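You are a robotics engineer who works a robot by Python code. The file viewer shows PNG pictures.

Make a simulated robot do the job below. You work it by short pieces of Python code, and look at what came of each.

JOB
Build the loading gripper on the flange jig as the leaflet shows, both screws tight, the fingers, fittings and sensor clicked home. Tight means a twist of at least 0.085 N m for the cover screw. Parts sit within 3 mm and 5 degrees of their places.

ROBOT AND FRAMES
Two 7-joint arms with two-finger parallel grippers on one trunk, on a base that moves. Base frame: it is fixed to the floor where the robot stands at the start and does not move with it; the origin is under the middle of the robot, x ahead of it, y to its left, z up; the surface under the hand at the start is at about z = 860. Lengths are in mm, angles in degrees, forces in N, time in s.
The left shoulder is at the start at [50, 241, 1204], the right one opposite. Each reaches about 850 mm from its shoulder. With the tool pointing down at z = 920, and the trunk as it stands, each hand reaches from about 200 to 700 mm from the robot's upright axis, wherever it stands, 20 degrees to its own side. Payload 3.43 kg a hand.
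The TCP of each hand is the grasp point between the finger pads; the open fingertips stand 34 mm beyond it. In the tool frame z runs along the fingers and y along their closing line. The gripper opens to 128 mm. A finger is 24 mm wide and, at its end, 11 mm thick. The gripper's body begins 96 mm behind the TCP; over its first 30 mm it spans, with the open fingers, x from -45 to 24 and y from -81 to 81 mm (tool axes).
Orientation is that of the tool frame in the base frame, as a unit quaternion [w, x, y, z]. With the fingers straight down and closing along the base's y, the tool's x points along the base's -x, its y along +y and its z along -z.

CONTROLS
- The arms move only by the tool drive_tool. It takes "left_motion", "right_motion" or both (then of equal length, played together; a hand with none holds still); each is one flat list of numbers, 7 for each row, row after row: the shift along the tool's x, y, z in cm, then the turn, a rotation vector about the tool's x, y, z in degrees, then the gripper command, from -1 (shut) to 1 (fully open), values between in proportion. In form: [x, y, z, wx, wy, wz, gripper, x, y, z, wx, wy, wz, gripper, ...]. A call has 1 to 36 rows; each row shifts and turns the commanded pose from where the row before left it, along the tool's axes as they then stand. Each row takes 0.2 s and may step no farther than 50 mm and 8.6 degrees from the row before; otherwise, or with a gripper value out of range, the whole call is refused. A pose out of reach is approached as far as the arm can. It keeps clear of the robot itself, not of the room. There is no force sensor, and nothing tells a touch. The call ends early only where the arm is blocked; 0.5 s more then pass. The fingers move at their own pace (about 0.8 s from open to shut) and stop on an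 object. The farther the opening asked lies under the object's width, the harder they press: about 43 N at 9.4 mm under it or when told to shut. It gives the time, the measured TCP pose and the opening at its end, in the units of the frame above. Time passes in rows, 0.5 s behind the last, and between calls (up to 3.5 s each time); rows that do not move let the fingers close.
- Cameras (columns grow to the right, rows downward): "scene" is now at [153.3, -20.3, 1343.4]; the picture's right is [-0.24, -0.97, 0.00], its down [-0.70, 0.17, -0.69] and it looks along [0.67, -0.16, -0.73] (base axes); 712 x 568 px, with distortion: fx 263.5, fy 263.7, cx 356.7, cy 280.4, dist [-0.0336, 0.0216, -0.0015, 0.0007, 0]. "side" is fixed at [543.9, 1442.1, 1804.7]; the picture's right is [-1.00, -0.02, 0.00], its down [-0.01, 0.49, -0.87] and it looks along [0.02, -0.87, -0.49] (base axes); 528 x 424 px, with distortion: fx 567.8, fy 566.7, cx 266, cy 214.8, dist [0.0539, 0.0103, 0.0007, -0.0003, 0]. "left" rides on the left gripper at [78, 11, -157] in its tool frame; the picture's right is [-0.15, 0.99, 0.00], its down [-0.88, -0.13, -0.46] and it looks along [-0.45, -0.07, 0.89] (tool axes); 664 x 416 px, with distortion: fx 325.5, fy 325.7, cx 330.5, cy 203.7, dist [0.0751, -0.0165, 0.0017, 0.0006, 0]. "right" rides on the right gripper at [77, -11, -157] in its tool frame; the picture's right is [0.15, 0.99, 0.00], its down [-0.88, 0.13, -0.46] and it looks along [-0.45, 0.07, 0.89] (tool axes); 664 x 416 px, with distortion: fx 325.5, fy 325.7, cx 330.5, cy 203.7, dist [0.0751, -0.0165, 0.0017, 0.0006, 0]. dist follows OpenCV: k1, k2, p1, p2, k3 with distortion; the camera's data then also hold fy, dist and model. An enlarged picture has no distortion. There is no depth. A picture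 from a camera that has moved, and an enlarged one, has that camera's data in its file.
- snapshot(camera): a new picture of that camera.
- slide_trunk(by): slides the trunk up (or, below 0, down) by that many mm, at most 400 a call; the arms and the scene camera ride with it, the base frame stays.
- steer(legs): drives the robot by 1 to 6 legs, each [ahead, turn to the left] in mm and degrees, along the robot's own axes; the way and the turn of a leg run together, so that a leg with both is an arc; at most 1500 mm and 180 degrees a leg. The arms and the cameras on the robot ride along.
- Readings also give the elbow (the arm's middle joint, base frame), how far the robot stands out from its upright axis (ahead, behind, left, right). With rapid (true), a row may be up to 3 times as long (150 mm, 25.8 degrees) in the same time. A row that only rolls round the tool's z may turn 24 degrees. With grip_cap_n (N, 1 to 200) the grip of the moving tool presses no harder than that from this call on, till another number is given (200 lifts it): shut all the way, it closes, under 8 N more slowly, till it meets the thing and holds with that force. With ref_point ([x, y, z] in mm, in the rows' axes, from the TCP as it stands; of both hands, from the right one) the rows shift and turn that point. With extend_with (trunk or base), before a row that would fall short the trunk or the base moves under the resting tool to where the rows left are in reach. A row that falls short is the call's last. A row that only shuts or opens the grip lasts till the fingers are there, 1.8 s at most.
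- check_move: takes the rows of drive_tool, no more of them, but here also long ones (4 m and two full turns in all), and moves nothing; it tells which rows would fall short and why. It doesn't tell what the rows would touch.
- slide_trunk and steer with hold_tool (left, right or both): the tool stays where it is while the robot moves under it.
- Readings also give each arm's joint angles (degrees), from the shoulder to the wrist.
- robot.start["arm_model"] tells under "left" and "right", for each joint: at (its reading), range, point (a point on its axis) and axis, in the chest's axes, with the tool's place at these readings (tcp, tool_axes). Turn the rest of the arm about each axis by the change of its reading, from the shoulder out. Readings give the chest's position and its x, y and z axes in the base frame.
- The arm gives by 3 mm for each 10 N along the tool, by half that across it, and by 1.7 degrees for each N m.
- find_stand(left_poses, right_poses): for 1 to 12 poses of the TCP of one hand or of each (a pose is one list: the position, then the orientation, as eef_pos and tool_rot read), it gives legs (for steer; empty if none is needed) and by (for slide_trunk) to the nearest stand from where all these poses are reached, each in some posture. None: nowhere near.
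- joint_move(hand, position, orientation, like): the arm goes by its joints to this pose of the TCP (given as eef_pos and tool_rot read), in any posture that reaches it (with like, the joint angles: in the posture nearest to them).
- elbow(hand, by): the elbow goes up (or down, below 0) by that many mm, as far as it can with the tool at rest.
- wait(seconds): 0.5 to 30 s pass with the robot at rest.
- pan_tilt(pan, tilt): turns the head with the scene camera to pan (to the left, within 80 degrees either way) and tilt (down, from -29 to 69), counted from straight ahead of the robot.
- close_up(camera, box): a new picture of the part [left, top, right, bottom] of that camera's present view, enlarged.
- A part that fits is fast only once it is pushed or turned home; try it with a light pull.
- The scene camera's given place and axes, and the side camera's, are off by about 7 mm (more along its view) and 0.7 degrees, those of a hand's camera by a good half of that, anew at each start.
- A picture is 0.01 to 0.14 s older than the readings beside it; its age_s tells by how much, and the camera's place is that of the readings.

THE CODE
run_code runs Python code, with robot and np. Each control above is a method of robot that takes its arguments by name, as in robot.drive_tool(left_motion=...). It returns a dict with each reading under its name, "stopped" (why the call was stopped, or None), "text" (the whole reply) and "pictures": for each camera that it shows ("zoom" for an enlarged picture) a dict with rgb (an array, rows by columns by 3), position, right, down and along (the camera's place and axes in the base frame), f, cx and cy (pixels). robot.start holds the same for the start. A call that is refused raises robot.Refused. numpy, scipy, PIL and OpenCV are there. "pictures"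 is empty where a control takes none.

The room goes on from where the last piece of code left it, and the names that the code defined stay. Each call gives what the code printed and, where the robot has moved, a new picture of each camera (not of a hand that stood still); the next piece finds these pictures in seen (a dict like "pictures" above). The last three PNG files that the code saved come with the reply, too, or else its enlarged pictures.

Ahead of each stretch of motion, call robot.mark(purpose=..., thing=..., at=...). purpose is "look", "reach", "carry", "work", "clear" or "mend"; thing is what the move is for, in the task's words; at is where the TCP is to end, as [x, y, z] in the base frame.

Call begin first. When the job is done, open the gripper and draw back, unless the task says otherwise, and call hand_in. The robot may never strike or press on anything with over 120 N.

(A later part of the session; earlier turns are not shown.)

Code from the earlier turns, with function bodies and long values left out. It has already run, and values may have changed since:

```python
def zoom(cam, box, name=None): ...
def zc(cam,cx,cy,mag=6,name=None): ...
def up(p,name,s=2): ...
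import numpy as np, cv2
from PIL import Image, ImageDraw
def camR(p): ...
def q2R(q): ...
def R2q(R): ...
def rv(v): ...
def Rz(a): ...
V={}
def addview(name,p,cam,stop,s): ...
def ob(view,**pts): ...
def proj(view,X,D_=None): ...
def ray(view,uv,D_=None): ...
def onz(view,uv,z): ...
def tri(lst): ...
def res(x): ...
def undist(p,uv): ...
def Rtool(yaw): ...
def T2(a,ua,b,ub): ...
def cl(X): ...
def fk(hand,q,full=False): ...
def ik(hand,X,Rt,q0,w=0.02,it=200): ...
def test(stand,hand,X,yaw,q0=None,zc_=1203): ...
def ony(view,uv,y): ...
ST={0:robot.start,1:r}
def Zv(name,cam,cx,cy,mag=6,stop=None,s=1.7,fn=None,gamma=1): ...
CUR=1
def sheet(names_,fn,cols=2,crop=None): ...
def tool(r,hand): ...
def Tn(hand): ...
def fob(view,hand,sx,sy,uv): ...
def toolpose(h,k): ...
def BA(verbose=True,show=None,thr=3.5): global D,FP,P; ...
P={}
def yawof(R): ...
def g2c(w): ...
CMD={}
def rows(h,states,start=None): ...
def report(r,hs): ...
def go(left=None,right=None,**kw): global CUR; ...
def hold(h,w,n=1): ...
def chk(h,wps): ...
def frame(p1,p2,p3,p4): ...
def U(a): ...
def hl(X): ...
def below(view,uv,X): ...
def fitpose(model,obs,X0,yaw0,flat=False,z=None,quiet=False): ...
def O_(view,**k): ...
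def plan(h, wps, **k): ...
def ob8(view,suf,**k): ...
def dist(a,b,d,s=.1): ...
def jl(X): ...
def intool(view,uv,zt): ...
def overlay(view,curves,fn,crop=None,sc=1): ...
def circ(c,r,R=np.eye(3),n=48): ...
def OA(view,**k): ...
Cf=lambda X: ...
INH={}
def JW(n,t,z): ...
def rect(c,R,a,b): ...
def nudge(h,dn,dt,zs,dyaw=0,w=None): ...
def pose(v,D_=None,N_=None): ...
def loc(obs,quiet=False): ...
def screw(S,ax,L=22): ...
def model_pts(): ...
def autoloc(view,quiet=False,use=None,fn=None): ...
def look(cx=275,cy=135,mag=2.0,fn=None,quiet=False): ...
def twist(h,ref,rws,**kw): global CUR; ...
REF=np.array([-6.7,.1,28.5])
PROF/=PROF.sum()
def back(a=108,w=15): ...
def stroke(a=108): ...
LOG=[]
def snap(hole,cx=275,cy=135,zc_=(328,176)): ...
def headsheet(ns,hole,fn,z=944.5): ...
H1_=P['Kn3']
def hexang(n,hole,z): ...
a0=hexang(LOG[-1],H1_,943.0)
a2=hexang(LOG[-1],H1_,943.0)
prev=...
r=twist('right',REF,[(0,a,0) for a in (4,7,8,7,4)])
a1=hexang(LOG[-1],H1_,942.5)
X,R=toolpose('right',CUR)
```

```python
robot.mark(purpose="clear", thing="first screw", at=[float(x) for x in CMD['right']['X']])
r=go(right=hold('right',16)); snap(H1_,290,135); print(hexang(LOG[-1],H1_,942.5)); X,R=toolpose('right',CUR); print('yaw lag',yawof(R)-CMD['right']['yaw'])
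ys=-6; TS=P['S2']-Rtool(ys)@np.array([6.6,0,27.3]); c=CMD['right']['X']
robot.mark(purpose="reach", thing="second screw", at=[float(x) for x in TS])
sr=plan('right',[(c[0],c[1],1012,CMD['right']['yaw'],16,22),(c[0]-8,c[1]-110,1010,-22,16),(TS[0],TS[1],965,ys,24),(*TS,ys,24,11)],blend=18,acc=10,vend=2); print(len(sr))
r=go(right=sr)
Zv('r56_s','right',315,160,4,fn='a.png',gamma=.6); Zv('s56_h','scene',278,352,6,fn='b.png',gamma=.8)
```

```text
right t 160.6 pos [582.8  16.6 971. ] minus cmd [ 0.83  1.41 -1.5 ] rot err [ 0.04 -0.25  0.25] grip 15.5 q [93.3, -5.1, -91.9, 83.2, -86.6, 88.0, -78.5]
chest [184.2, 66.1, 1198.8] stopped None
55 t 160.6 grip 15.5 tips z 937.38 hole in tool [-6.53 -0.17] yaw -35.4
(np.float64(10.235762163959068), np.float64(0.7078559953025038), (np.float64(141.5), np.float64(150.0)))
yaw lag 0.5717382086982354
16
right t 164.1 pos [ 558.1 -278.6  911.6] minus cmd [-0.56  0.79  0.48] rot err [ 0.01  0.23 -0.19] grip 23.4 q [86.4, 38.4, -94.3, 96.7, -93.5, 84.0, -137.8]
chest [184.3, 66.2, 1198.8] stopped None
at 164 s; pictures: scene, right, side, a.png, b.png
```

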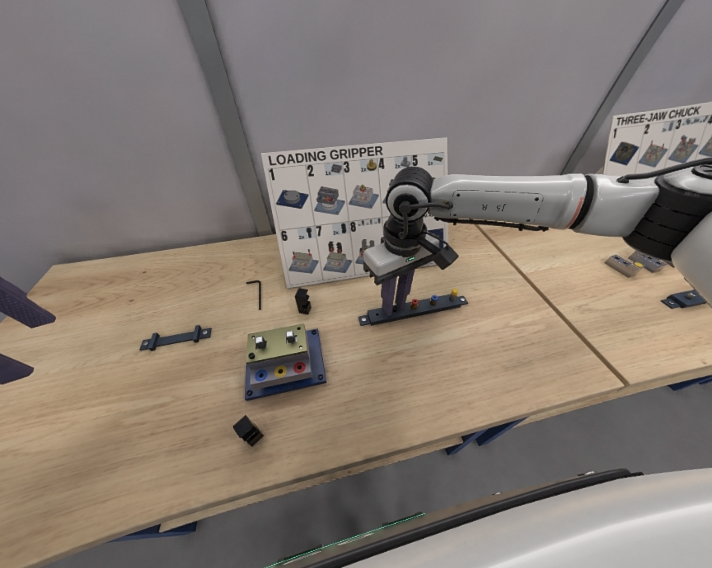

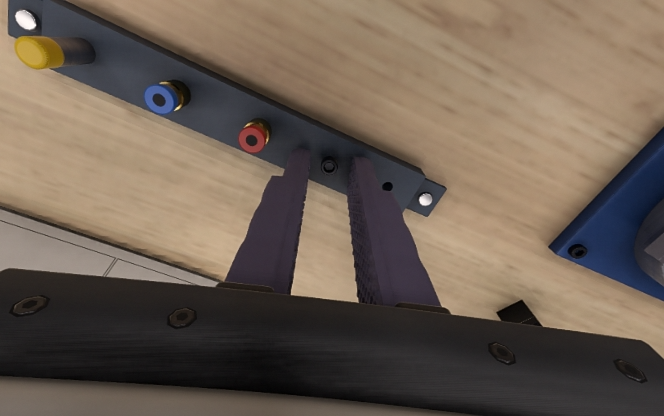

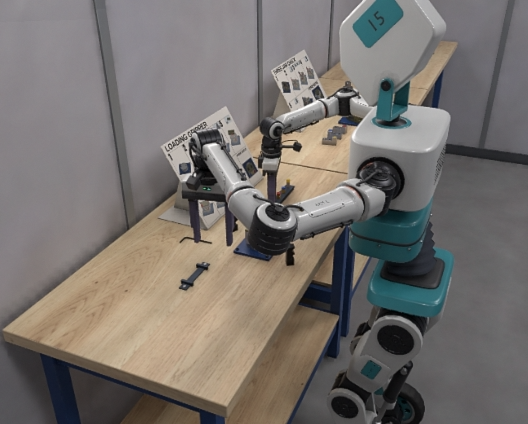

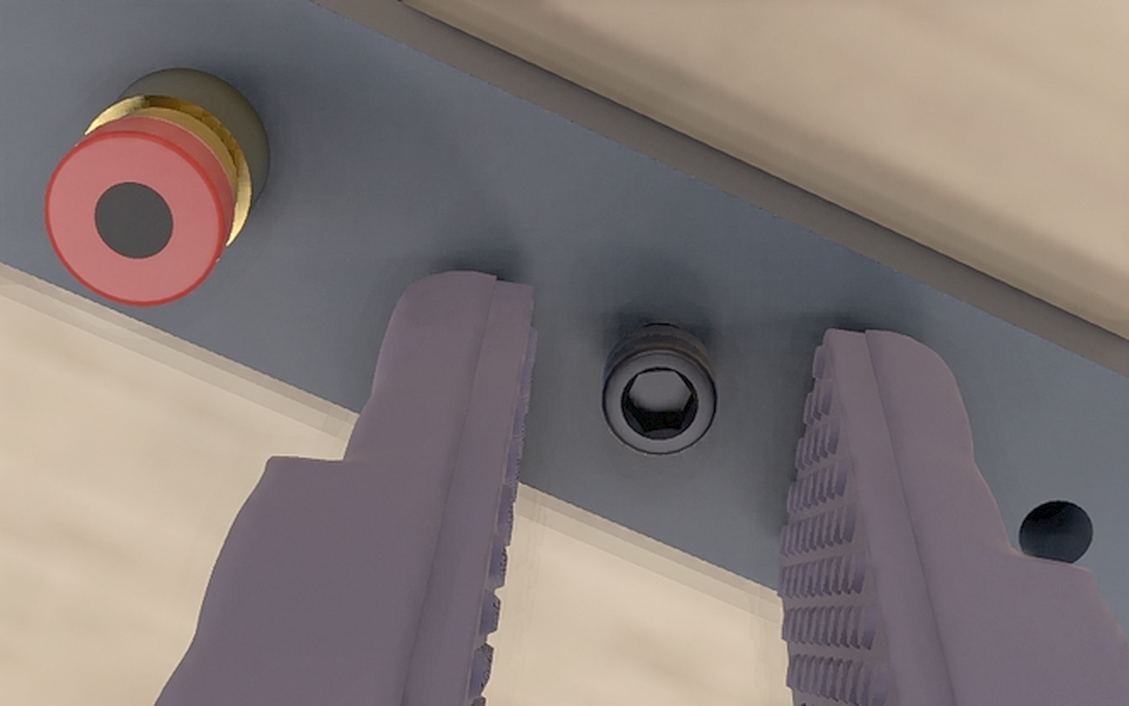

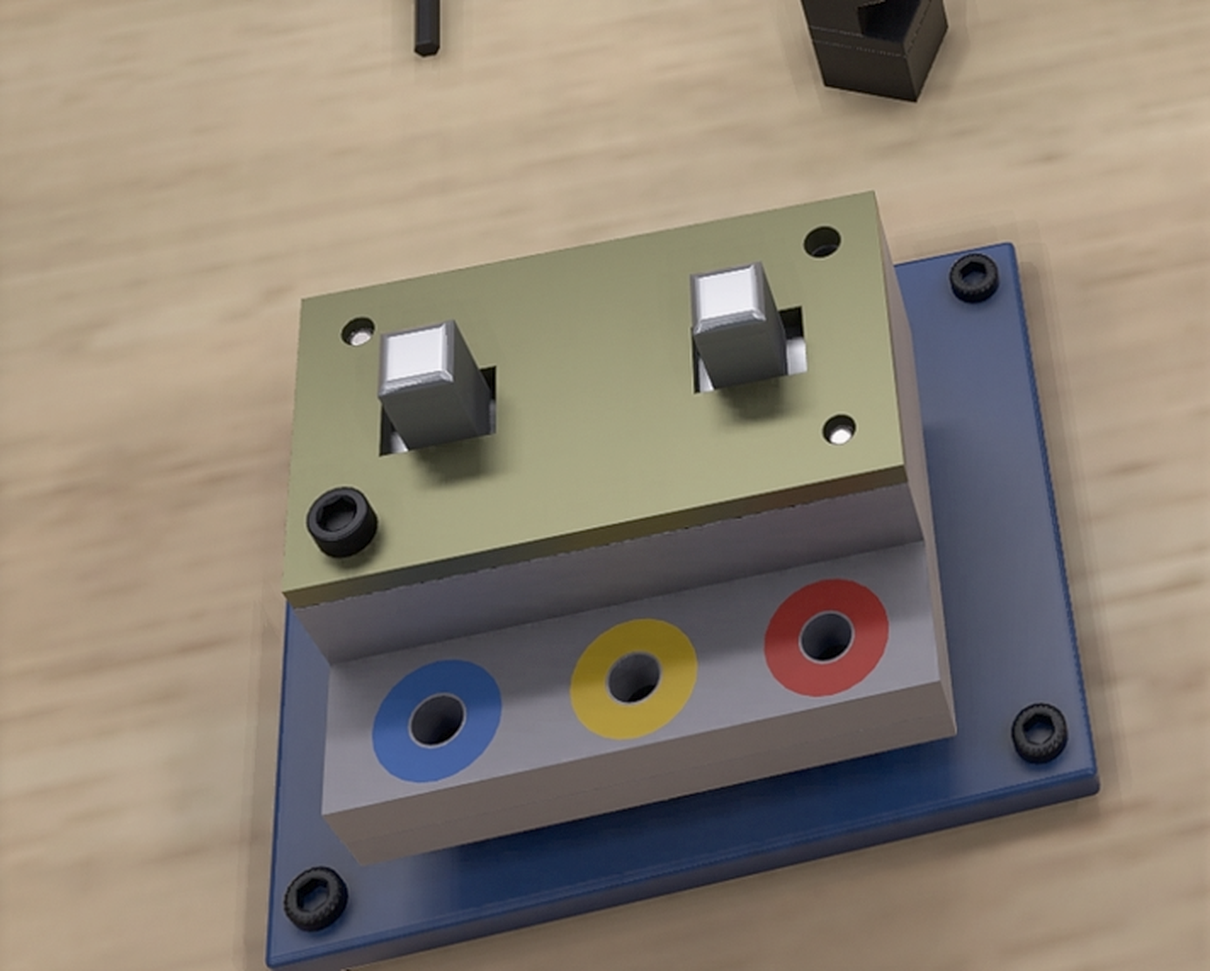

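```python
Zv('r56_f','right',110,70,3,fn='c.png')
loc([('r56_s','S2',(659,403)),('r56_s','FR',(134,220))])
X,R=toolpose('right',56); sc=R.T@(P['S2']-X); print('screw in tool',sc)
r=go(right=hold('right',0))
Zv('r57_s','right',315,160,4,gamma=.6)
INH['right']=np.array([sc[0],.15,sc[2]]); H2_=P['Kn2']
if 7.5<r['right_grip_width']<9.5:
    yw=-6; T=JW(19,-40,937+6+20.5)-Rtool(yw)@INH['right']; c=CMD['right']['X']
    sr=plan('right',[(c[0],c[1],935,-6,0,9),(c[0]+2,c[1]+12,1010,-6,0,30),(T[0],T[1],1015,yw,0,36),(*T,yw,0,8)],blend=20,acc=9,vend=2); print(len(sr),T)
    robot.mark(purpose="carry", thing="second screw", at=[float(x) for x in T])
    r=go(right=sr)
    X,R=look(385,110,2.0,fn='a.png'); S=X+R@INH['right']; print(jl(S),X-CMD['right']['X'])
    Zv('r58_z','right',331,160,6,gamma=.5); Zv('s58_h','scene',290,345,6,gamma=.55); autoloc('s58_h')
    def screw(S,ax,H,L=20.5): return [circ(S,4.6),circ(S+ax*5.7,4.7),circ(S+ax*L,2.5),circ(H,3.25)]
    overlay('r58_z',screw(S,R[:,2],H2_),'b.png',(430,150,700,550),2.4); u=proj('s58_h',H2_).astype(int); overlay('s58_h',screw(S,R[:,2],H2_),'c.png',(u[0]-100,u[1]-140,u[0]+80,u[1]+40),5)
```

```text
loc right 56 [-0.35  0.21 -0.49 -0.02  0.03  0.07] res [ 0.2 -1.2 -0.2  1. ]
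screw in tool [ 5.47 -0.9  27.31]
right t 164.9 pos [ 558.  -278.7  911.5] minus cmd [-0.66  0.69  0.38] rot err [ 0.01  0.23 -0.19] grip 8.5 q [86.3, 38.4, -94.3, 96.7, -93.6, 84.0, -137.7]
chest [184.3, 66.1, 1198.8] stopped None
15 [597.25 -77.24 990.81]
right t 168.4 pos [596.5 -78.2 989.8] minus cmd [-0.75 -0.96 -1.01] rot err [ 0.01  0.23 -0.19] grip 8.5 q [93.3, 8.0, -89.7, 86.8, -86.7, 91.0, -117.4]
chest [184.5, 65.2, 1202.7] stopped None
auto r58_h [ 0.78  0.85 -0.09 -0.11 -0.26  0.47] n {'R': 40, 'Y': 40, 'B': 40, 'c': 24, 'H': 35} med 0.08
[ 19.11 -40.15 962.4 ] [ 0.04 -0.11 -1.1 ]
auto s58_h [ 4.89 -0.56  3.69 -0.06 -0.74 -0.2 ] n {'R': 38, 'Y': 40, 'B': 40, 'c': 25, 'H': 33} med 0.09
at 168 s; pictures: scene, right, side, a.png, b.png, c.png
```

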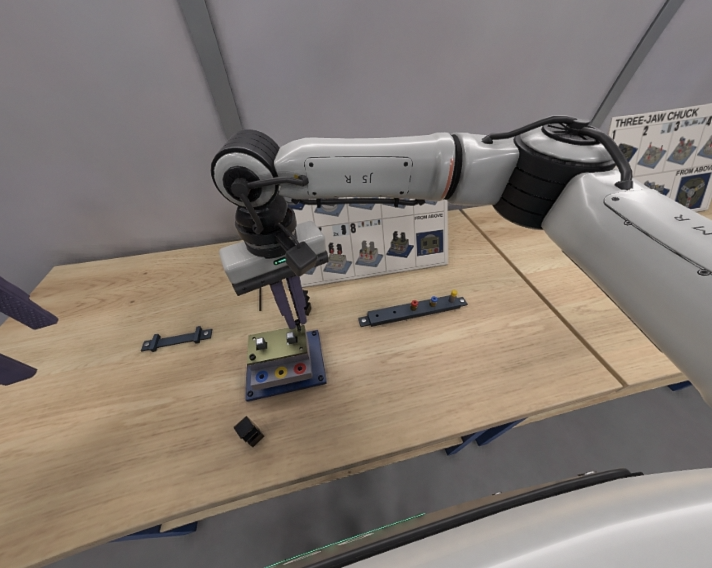

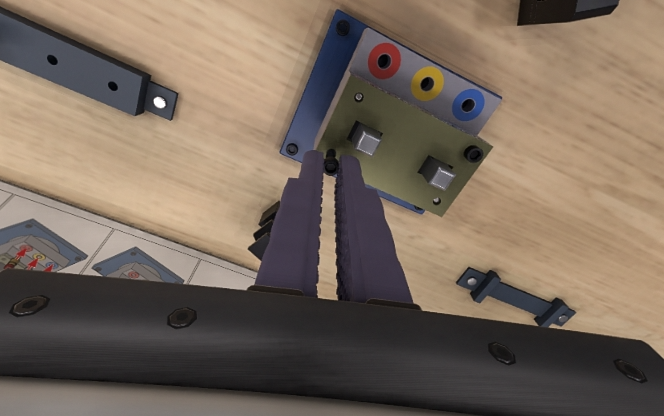

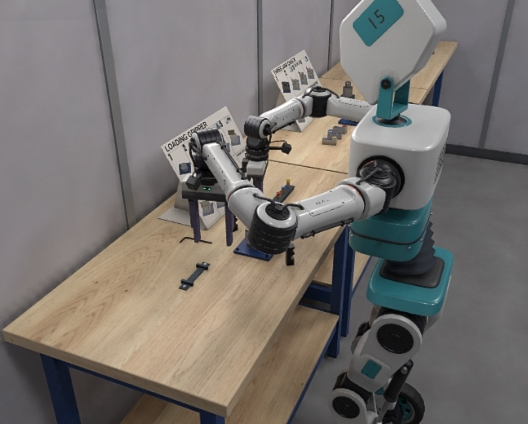

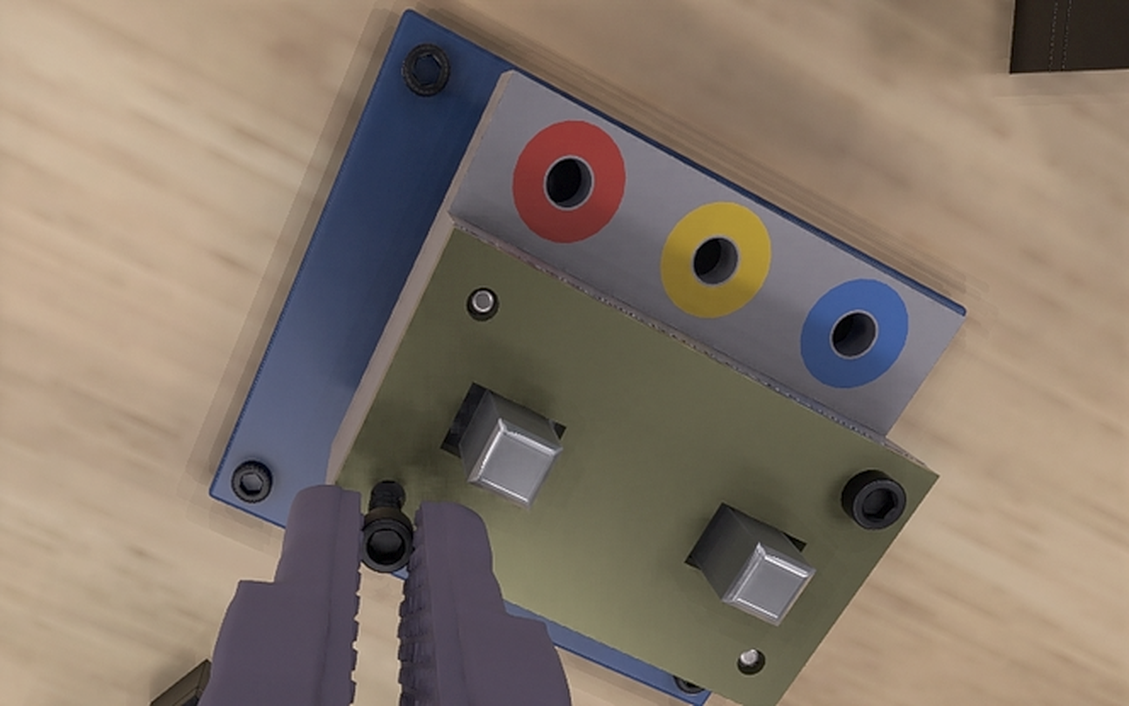

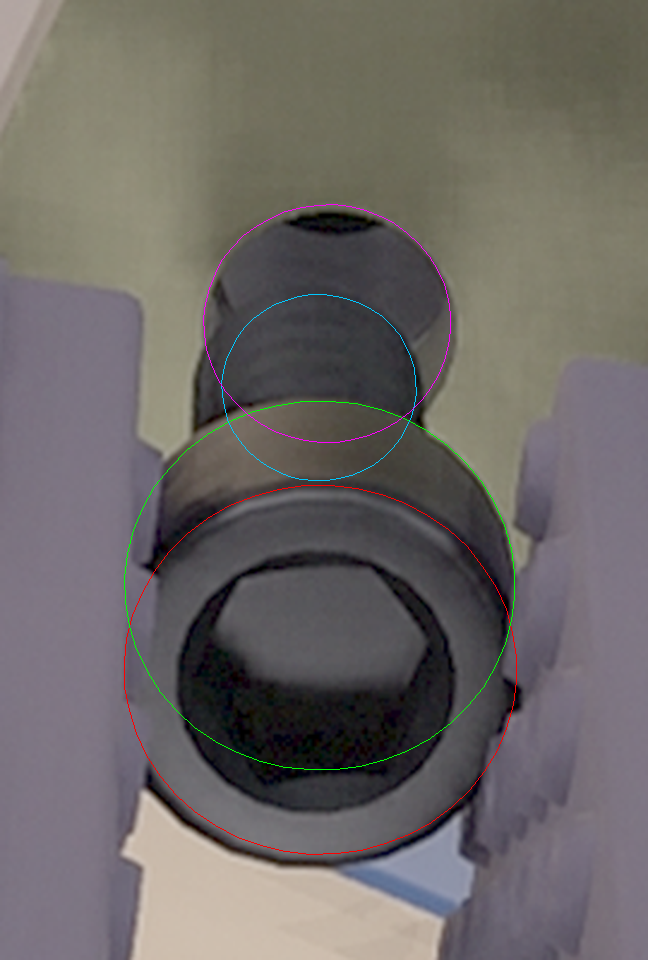

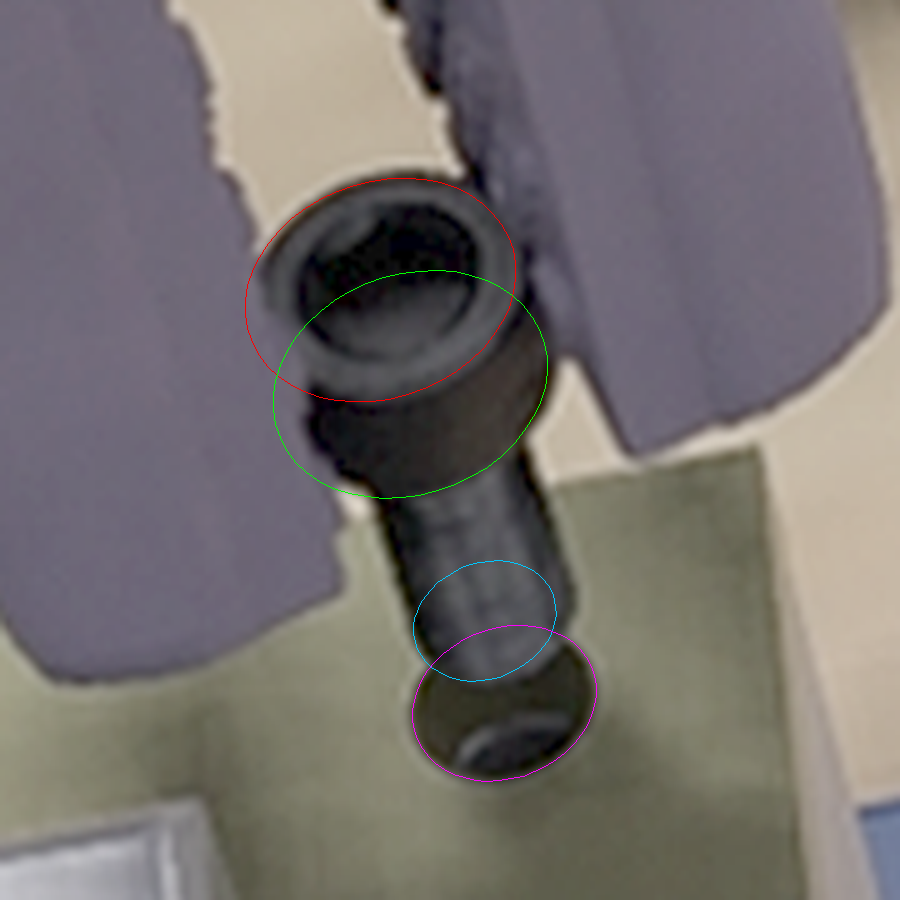

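```python
r=go(right=nudge('right',-.3,.5,[-.6,-2,-3.6,-5,-6.4,-8,-10,-12,-14,-15.8,-17.2,-18.2,-18.7]))
X,R=look(385,110,2.0); print(jl(X+R@INH['right']),X-CMD['right']['X'])
LOG=[]; snap(H2_,385,110,(331,160)); print(hexang(LOG[-1],H2_,946.3)); headsheet(LOG,H2_,'a.png',946.3)
```

```text
right t 171.2 pos [598.1 -78.  974.6] minus cmd [ 0.94 -1.34  2.49] rot err [ 0.01  0.23 -0.19] grip 8.5 q [91.8, 7.8, -90.9, 86.7, -88.0, 89.7, -117.4]
chest [184.2, 65.1, 1202.7] stopped None
auto r59_h [-0.96  1.2  -0.15 -0.33 -0.11  0.02] n {'R': 40, 'Y': 40, 'B': 40, 'c': 9, 'H': 18} med 0.08
[ 18.73 -39.79 947.15] [-0.03 -0.14  2.34]
59 t 171.2 grip 8.5 tips z 940.44 hole in tool [ 5.26 -0.08] yaw -6.2
(np.float64(58.87974795387255), np.float64(0.7174543998738878), (np.float64(144.5), np.float64(142.5)))
at 171 s; pictures: scene, right, side, a.png
```

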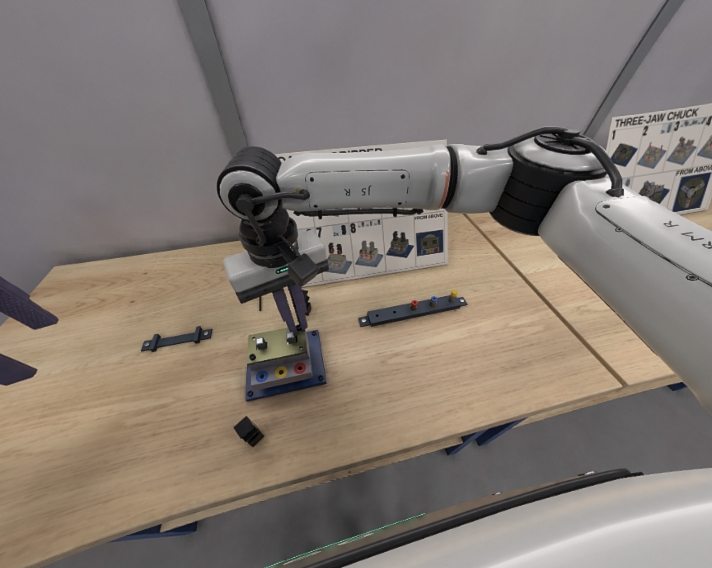

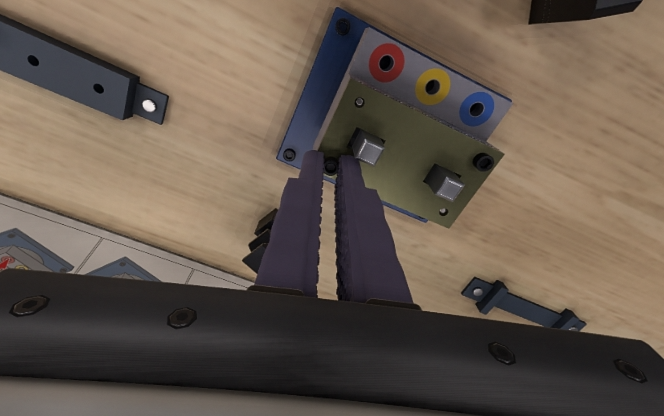

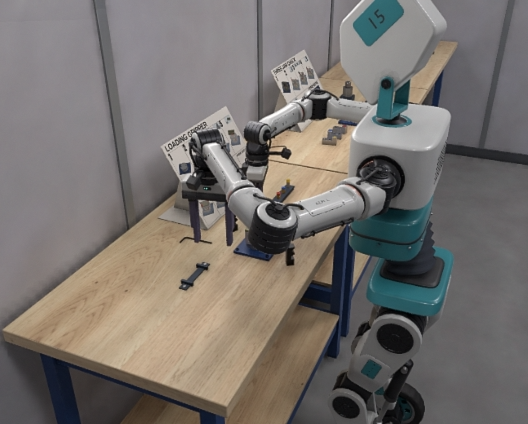

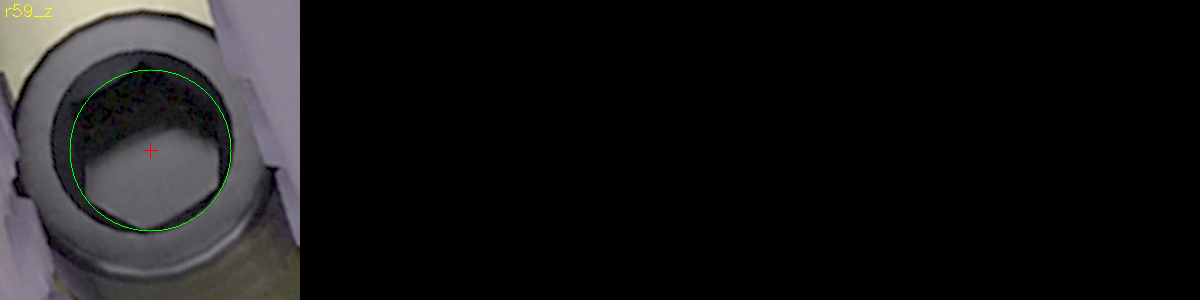

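```python
def twist(h,ref,rws,**kw):
    """rws: (dz down in mm, clockwise degrees, opening[, dx]); about the point ref of the tool"""
    global CUR
    c=CMD[h]; ref=np.array(ref,float); out=[]; X=c['X'].copy(); R=c['R'].copy(); yaw=c['yaw']
    for q in rws:
        dz,a,w=q[:3]; dx=q[3] if len(q)>3 else 0
        p=X+R@ref+R@np.array([dx,0,dz]); R=R@Rz(a); X=p-R@ref; yaw-=a
        out+=[dx/10,0,dz/10,0,0,float(a),g2c(w)]
    r=robot.drive_tool(**{h+'_motion':[float(x) for x in out]},ref_point=[float(x) for x in ref],**kw)
    CMD[h]=dict(c,X=X,R=R,yaw=yaw,w=float(rws[-1][2])); CUR+=1; ST[CUR]=r
    if r['stopped']: print('STOPPED',r['text'])
    return r
robot.mark(purpose="work", thing="second screw", at=[float(x) for x in CMD['right']['X']])
prev=hexang(LOG[-1],H2_,946.3)[0]
r=twist('right',[5.3,.1,28],stroke(100)+[(0,0,15),(-.5,0,15,-1.5)])
REF2=np.array([6.8,.1,28])
r=twist('right',REF2,back(100)[1:]); snap(H2_,385,110,(331,160))
a,q,c_=hexang(LOG[-1],H2_,946.3); print('   turn mod 60: %.1f'%((a-prev)%60),round(q,2),c_); prev=a
for i in range(2):
    r=twist('right',REF2,stroke(106)+back(106)); snap(H2_,385,110,(331,160))
    a,q,c_=hexang(LOG[-1],H2_,946.3); d=(a-prev)%60; prev=a; print('   turn mod 60: %.1f'%d,round(q,2),c_)
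    if r['stopped'] or abs(d-46)>12: break
headsheet(LOG[-4:],H2_,'a.png',946.3); Zv('s_t','scene',290,345,6,gamma=.7,fn='b.png')
```

```text
61 t 176.6 grip 8.3 tips z 939.96 hole in tool [ 6.12 -0.09] yaw -6.0
   turn mod 60: 39.5 0.68 (np.float64(144.5), np.float64(147.0))
62 t 181.5 grip 8.5 tips z 938.53 hole in tool [ 6.57 -0.08] yaw -5.9
   turn mod 60: 46.2 0.7 (np.float64(147.5), np.float64(148.5))
63 t 186.4 grip 8.6 tips z 939.01 hole in tool [ 6.06 -0.07] yaw -5.9
   turn mod 60: 47.7 0.67 (np.float64(149.0), np.float64(154.5))
at 186 s; pictures: scene, side, a.png, b.png
```

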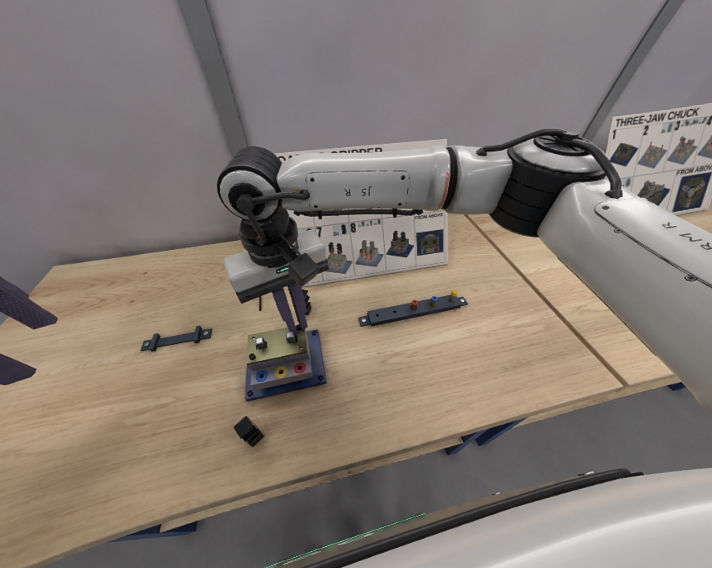

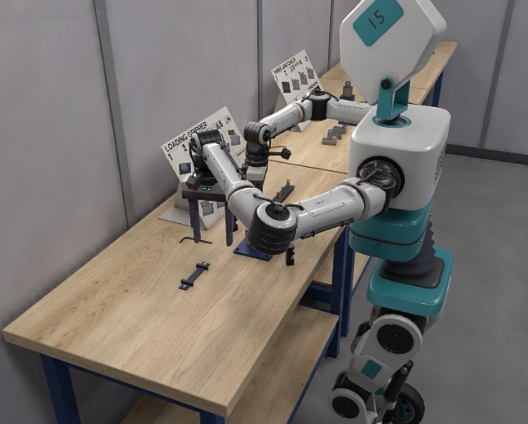

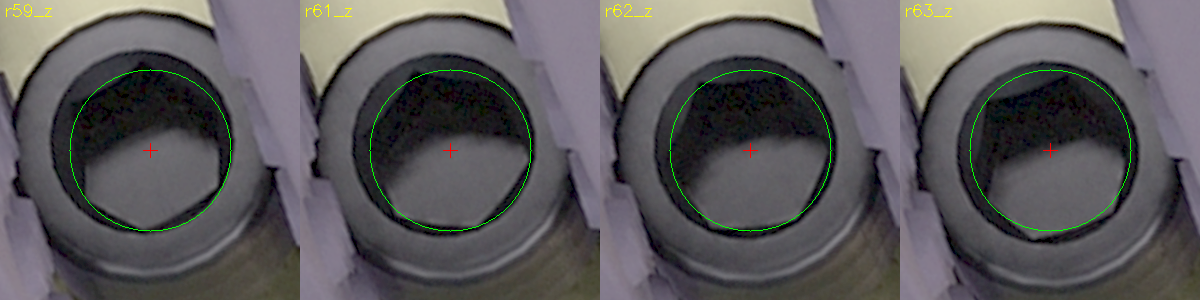

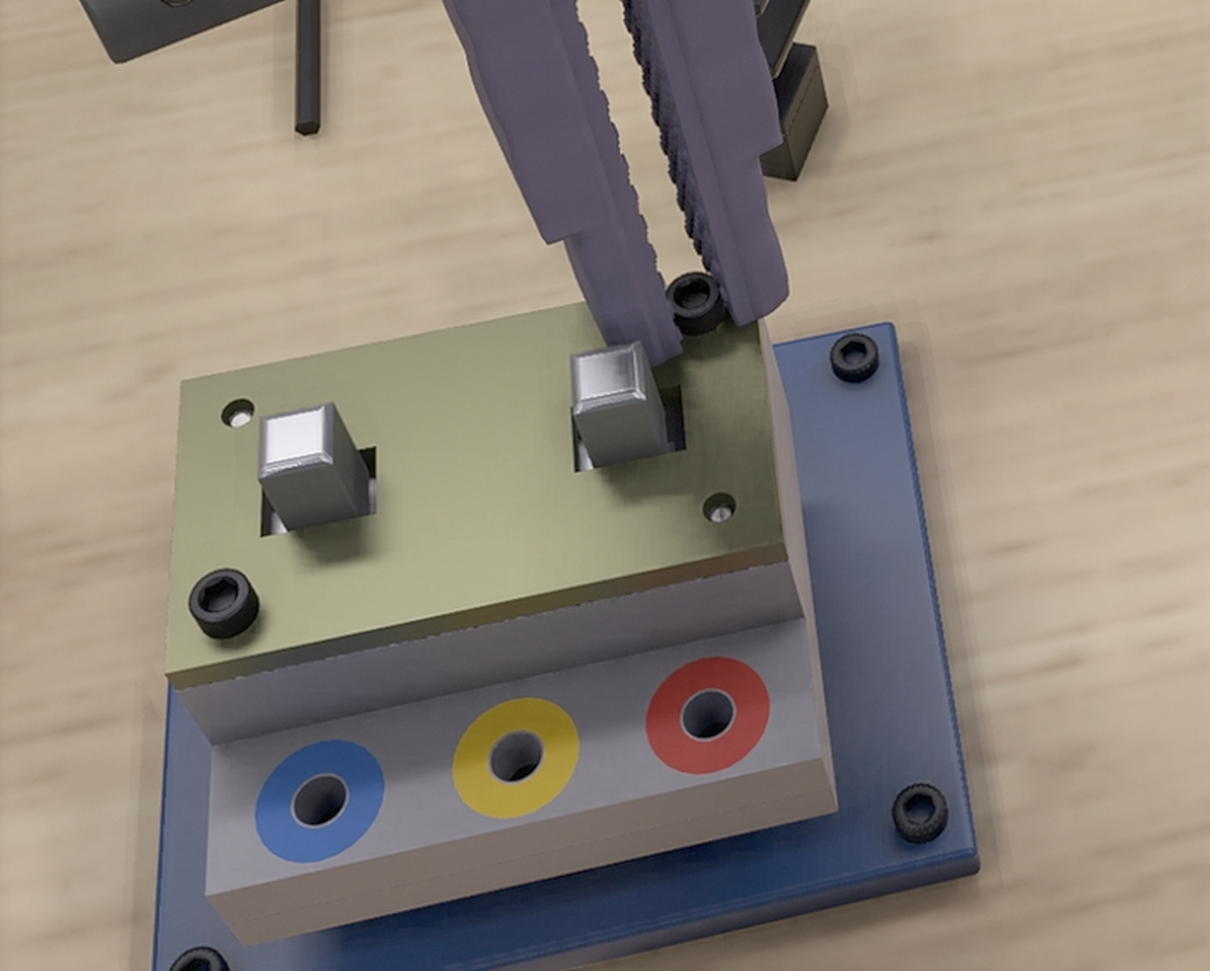

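```python
robot.mark(purpose='work',thing='second screw',at=[float(x) for x in CMD['right']['X']])
zH=946.0; tot2=312
for i in range(5):
    r=twist('right',REF2,stroke(106)+back(106)); zH-=0.29
    snap(H2_,385,110,(331,160)); a,q,c_=hexang(LOG[-1],H2_,zH); d=(a-prev)%60; prev=a; tot2+=106
    print('  hex %.1f q %.2f d %.1f'%(a,q,d),c_,tot2)
    if r['stopped'] or abs(d-46)>12: break
headsheet(LOG[-8:],H2_,'a.png',zH)
```

```text
64 t 191.1 grip 8.4 tips z 939.30 hole in tool [ 6.84 -0.11] yaw -5.9
  hex 57.2 q 0.66 d 45.0 (np.float64(149.0), np.float64(153.0)) 418
65 t 196.0 grip 8.4 tips z 938.97 hole in tool [ 7.54 -0.15] yaw -6.0
  hex 40.3 q 0.62 d 43.1 (np.float64(149.0), np.float64(153.0)) 524
66 t 200.7 grip 8.4 tips z 938.90 hole in tool [ 5.8  -0.12] yaw -5.6
  hex 27.8 q 0.68 d 47.5 (np.float64(146.0), np.float64(153.0)) 630
67 t 205.6 grip 8.4 tips z 939.11 hole in tool [ 6.33 -0.09] yaw -5.8
  hex 14.6 q 0.64 d 46.7 (np.float64(149.0), np.float64(151.5)) 736
68 t 210.5 grip 8.4 tips z 938.70 hole in tool [ 6.9 -0.1] yaw -5.5
  hex 58.1 q 0.67 d 43.5 (np.float64(149.0), np.float64(150.0)) 842
at 211 s; pictures: scene, side, a.png
```

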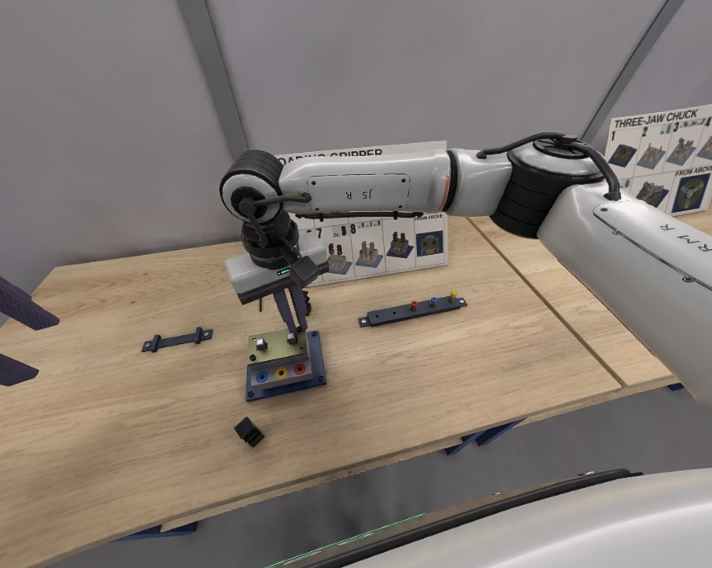

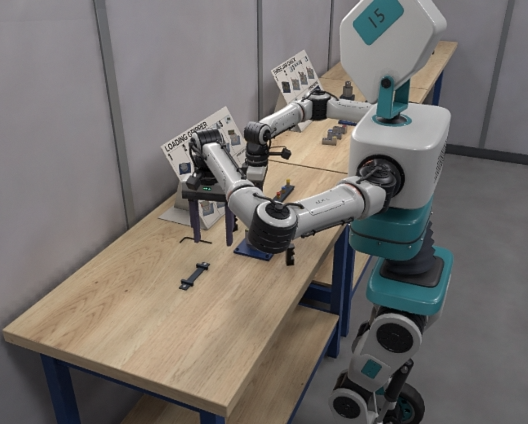

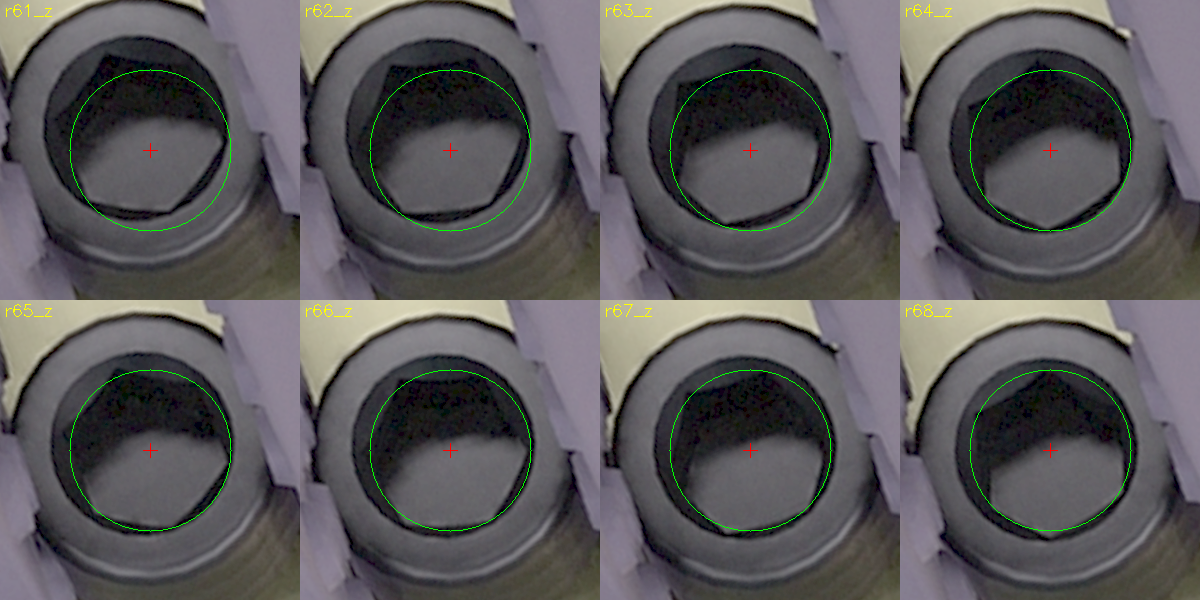

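```python
for i in range(4):
    b=back(106)
    if i==1: b=b[:-2]+[(1.0,b[-2][1],15)]+b[-1:]
    r=twist('right',REF2,stroke(106)+b); zH-=0.29
    snap(H2_,385,110,(331,160)); a,q,c_=hexang(LOG[-1],H2_,zH); d=(a-prev)%60; prev=a; tot2+=106
    print('  hex %.1f q %.2f d %.1f'%(a,q,d),c_,tot2)
    if r['stopped'] or abs(d-46)>12: break
headsheet(LOG[-8:],H2_,'a.png',zH); print(zH)
```

```text
69 t 215.0 grip 8.2 tips z 938.84 hole in tool [ 6.19 -0.12] yaw -5.3
  hex 43.0 q 0.65 d 44.9 (np.float64(149.0), np.float64(151.5)) 948
70 t 219.9 grip 8.7 tips z 937.80 hole in tool [ 5.86 -0.05] yaw -5.7
  hex 29.8 q 0.68 d 46.9 (np.float64(147.5), np.float64(151.5)) 1054
71 t 224.6 grip 8.6 tips z 938.17 hole in tool [ 7.98 -0.14] yaw -5.5
  hex 17.9 q 0.64 d 48.1 (np.float64(147.5), np.float64(153.0)) 1160
72 t 229.5 grip 8.5 tips z 937.95 hole in tool [ 7.3  -0.09] yaw -5.6
  hex 4.3 q 0.69 d 46.4 (np.float64(149.0), np.float64(153.0)) 1266
943.3900000000003
at 230 s; pictures: scene, side, a.png
```

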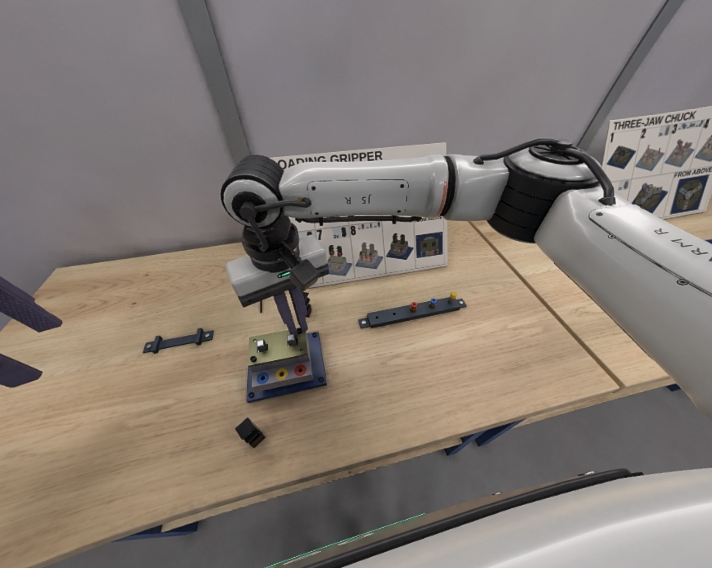

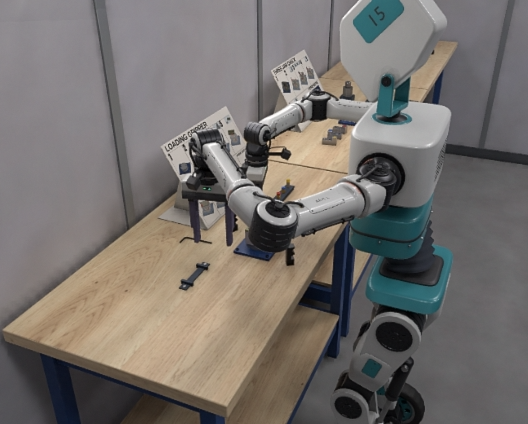

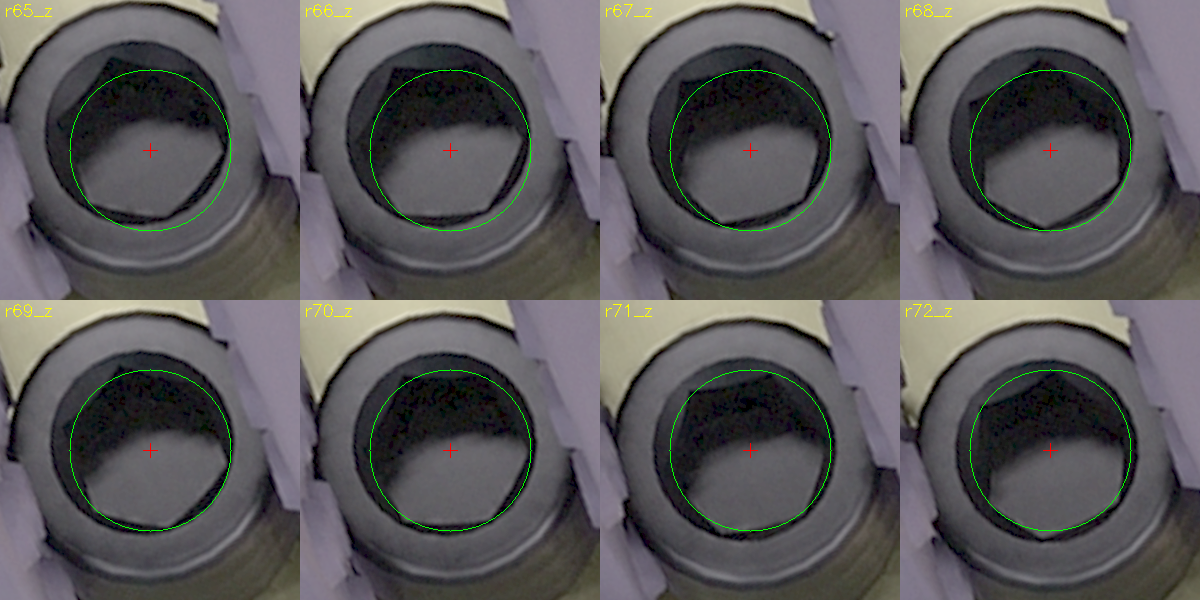

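```python
r=twist('right',REF2,stroke(106)+back(106)); zH-=0.29
snap(H2_,385,110,(331,160)); a,q,c_=hexang(LOG[-1],H2_,zH); d=(a-prev)%60; prev=a; tot2+=106
print('  hex %.1f q %.2f d %.1f'%(a,q,d),c_,tot2)
headsheet(LOG[-4:],H2_,'a.png',zH); print(zH, PROF)
```

```text
73 t 234.4 grip 8.1 tips z 937.91 hole in tool [ 6.19 -0.18] yaw -5.5
  hex 45.6 q 0.69 d 41.3 (np.float64(149.0), np.float64(153.0)) 1372
943.1000000000004 [0.07 0.13 0.14 0.14 0.14 0.14 0.14 0.1 ]
at 234 s; pictures: scene, side, a.png
```

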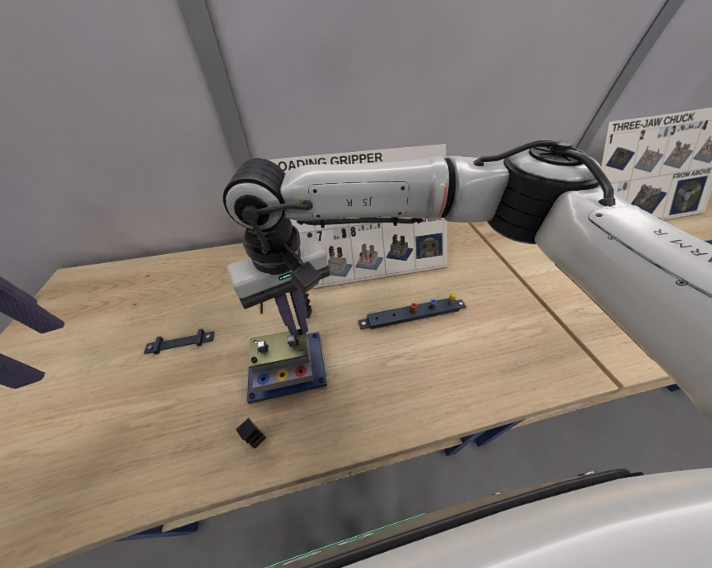

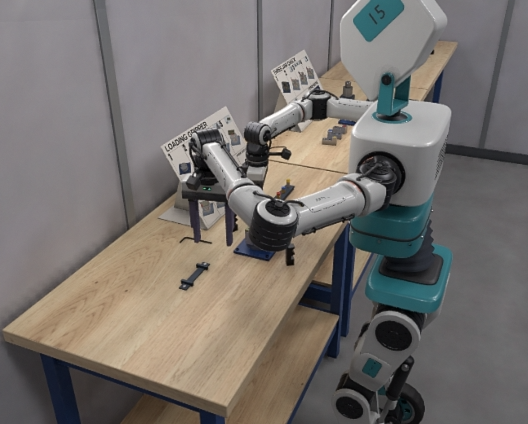

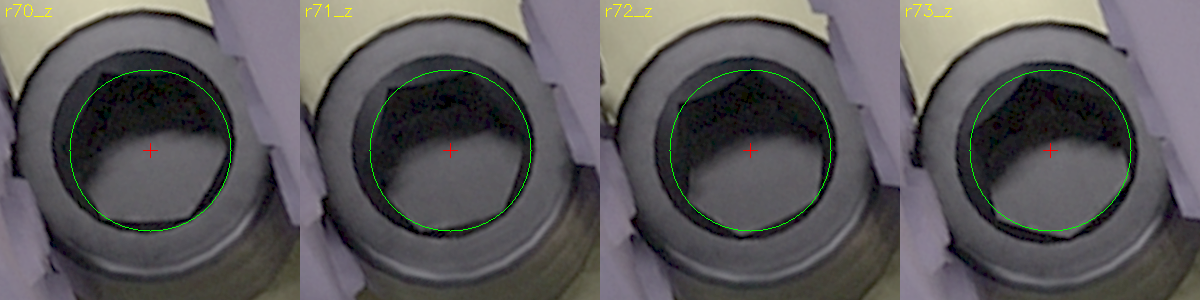

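```python
r=twist('right',REF2,stroke(106)); zH-=0.25
report(r,['right'])
X,R=look(300,135,1.6,fn='b.png'); n='r%d_z'%CUR; Zv(n,'right',331,160,6,gamma=.5); LOG.append(n)
print('tips z %.2f'%(X[2]-34),'hole in tool',(R.T@(H2_-X))[:2],'yaw %.1f'%yawof(R))
headsheet(LOG[-4:],H2_,'a.png',zH)
```

```text
right t 236.4 pos [589.1 -82.4 972. ] minus cmd [-0.16 -0.12  0.39] rot err [ 0.1   0.06 -0.02] grip 8.1 q [89.3, 9.7, -90.1, 89.6, -90.5, 89.7, -10.7]
chest [184.0, 64.3, 1212.7] stopped None
auto r74_h [ 0.08 -0.1  -0.62 -0.33 -0.08  0.56] n {'R': 34, 'Y': 34, 'B': 14, 'c': 39, 'H': 16} med 0.05
tips z 937.38 hole in tool [6.67 0.21] yaw -111.5
at 236 s; pictures: scene, right, side, b.png, a.png
```

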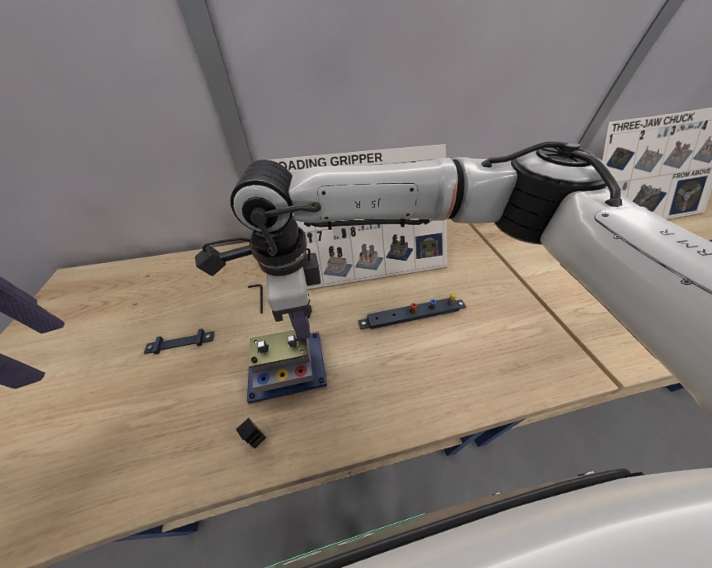

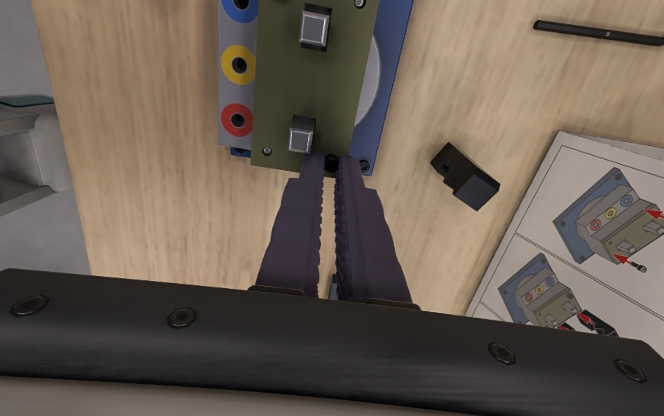

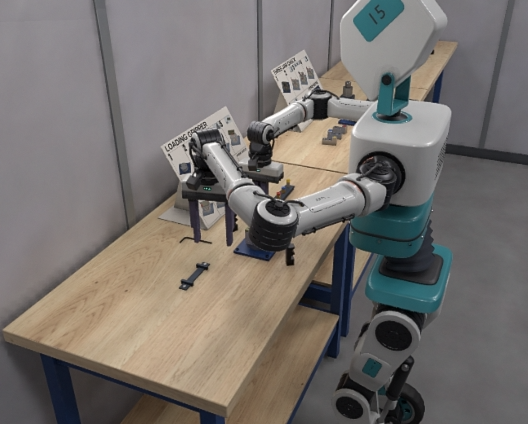

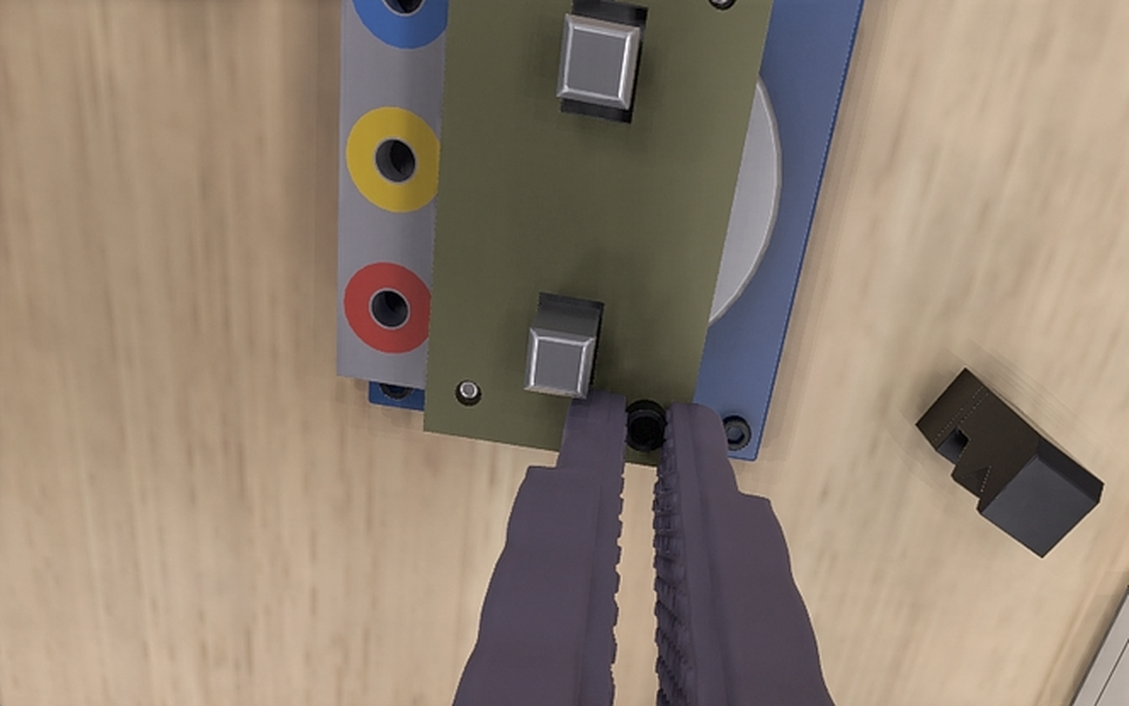

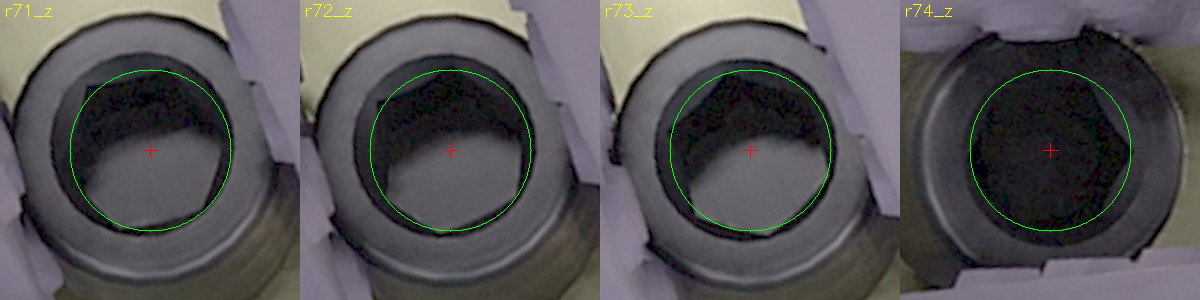

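```python
r=twist('right',REF2,back(106))
snap(H2_,385,110,(331,160)); a,q,c_=hexang(LOG[-1],H2_,zH); d=(a-prev)%60; prev=a; tot2+=106
print('  hex %.1f q %.2f d %.1f'%(a,q,d),c_,tot2,zH)
headsheet(LOG[-4:],H2_,'a.png',zH)
```

```text
75 t 239.8 grip 8.5 tips z 938.31 hole in tool [ 6.86 -0.11] yaw -5.6
  hex 27.6 q 0.68 d 42.0 (np.float64(144.5), np.float64(151.5)) 1478 942.8500000000004
at 240 s; pictures: scene, right, side, a.png
```

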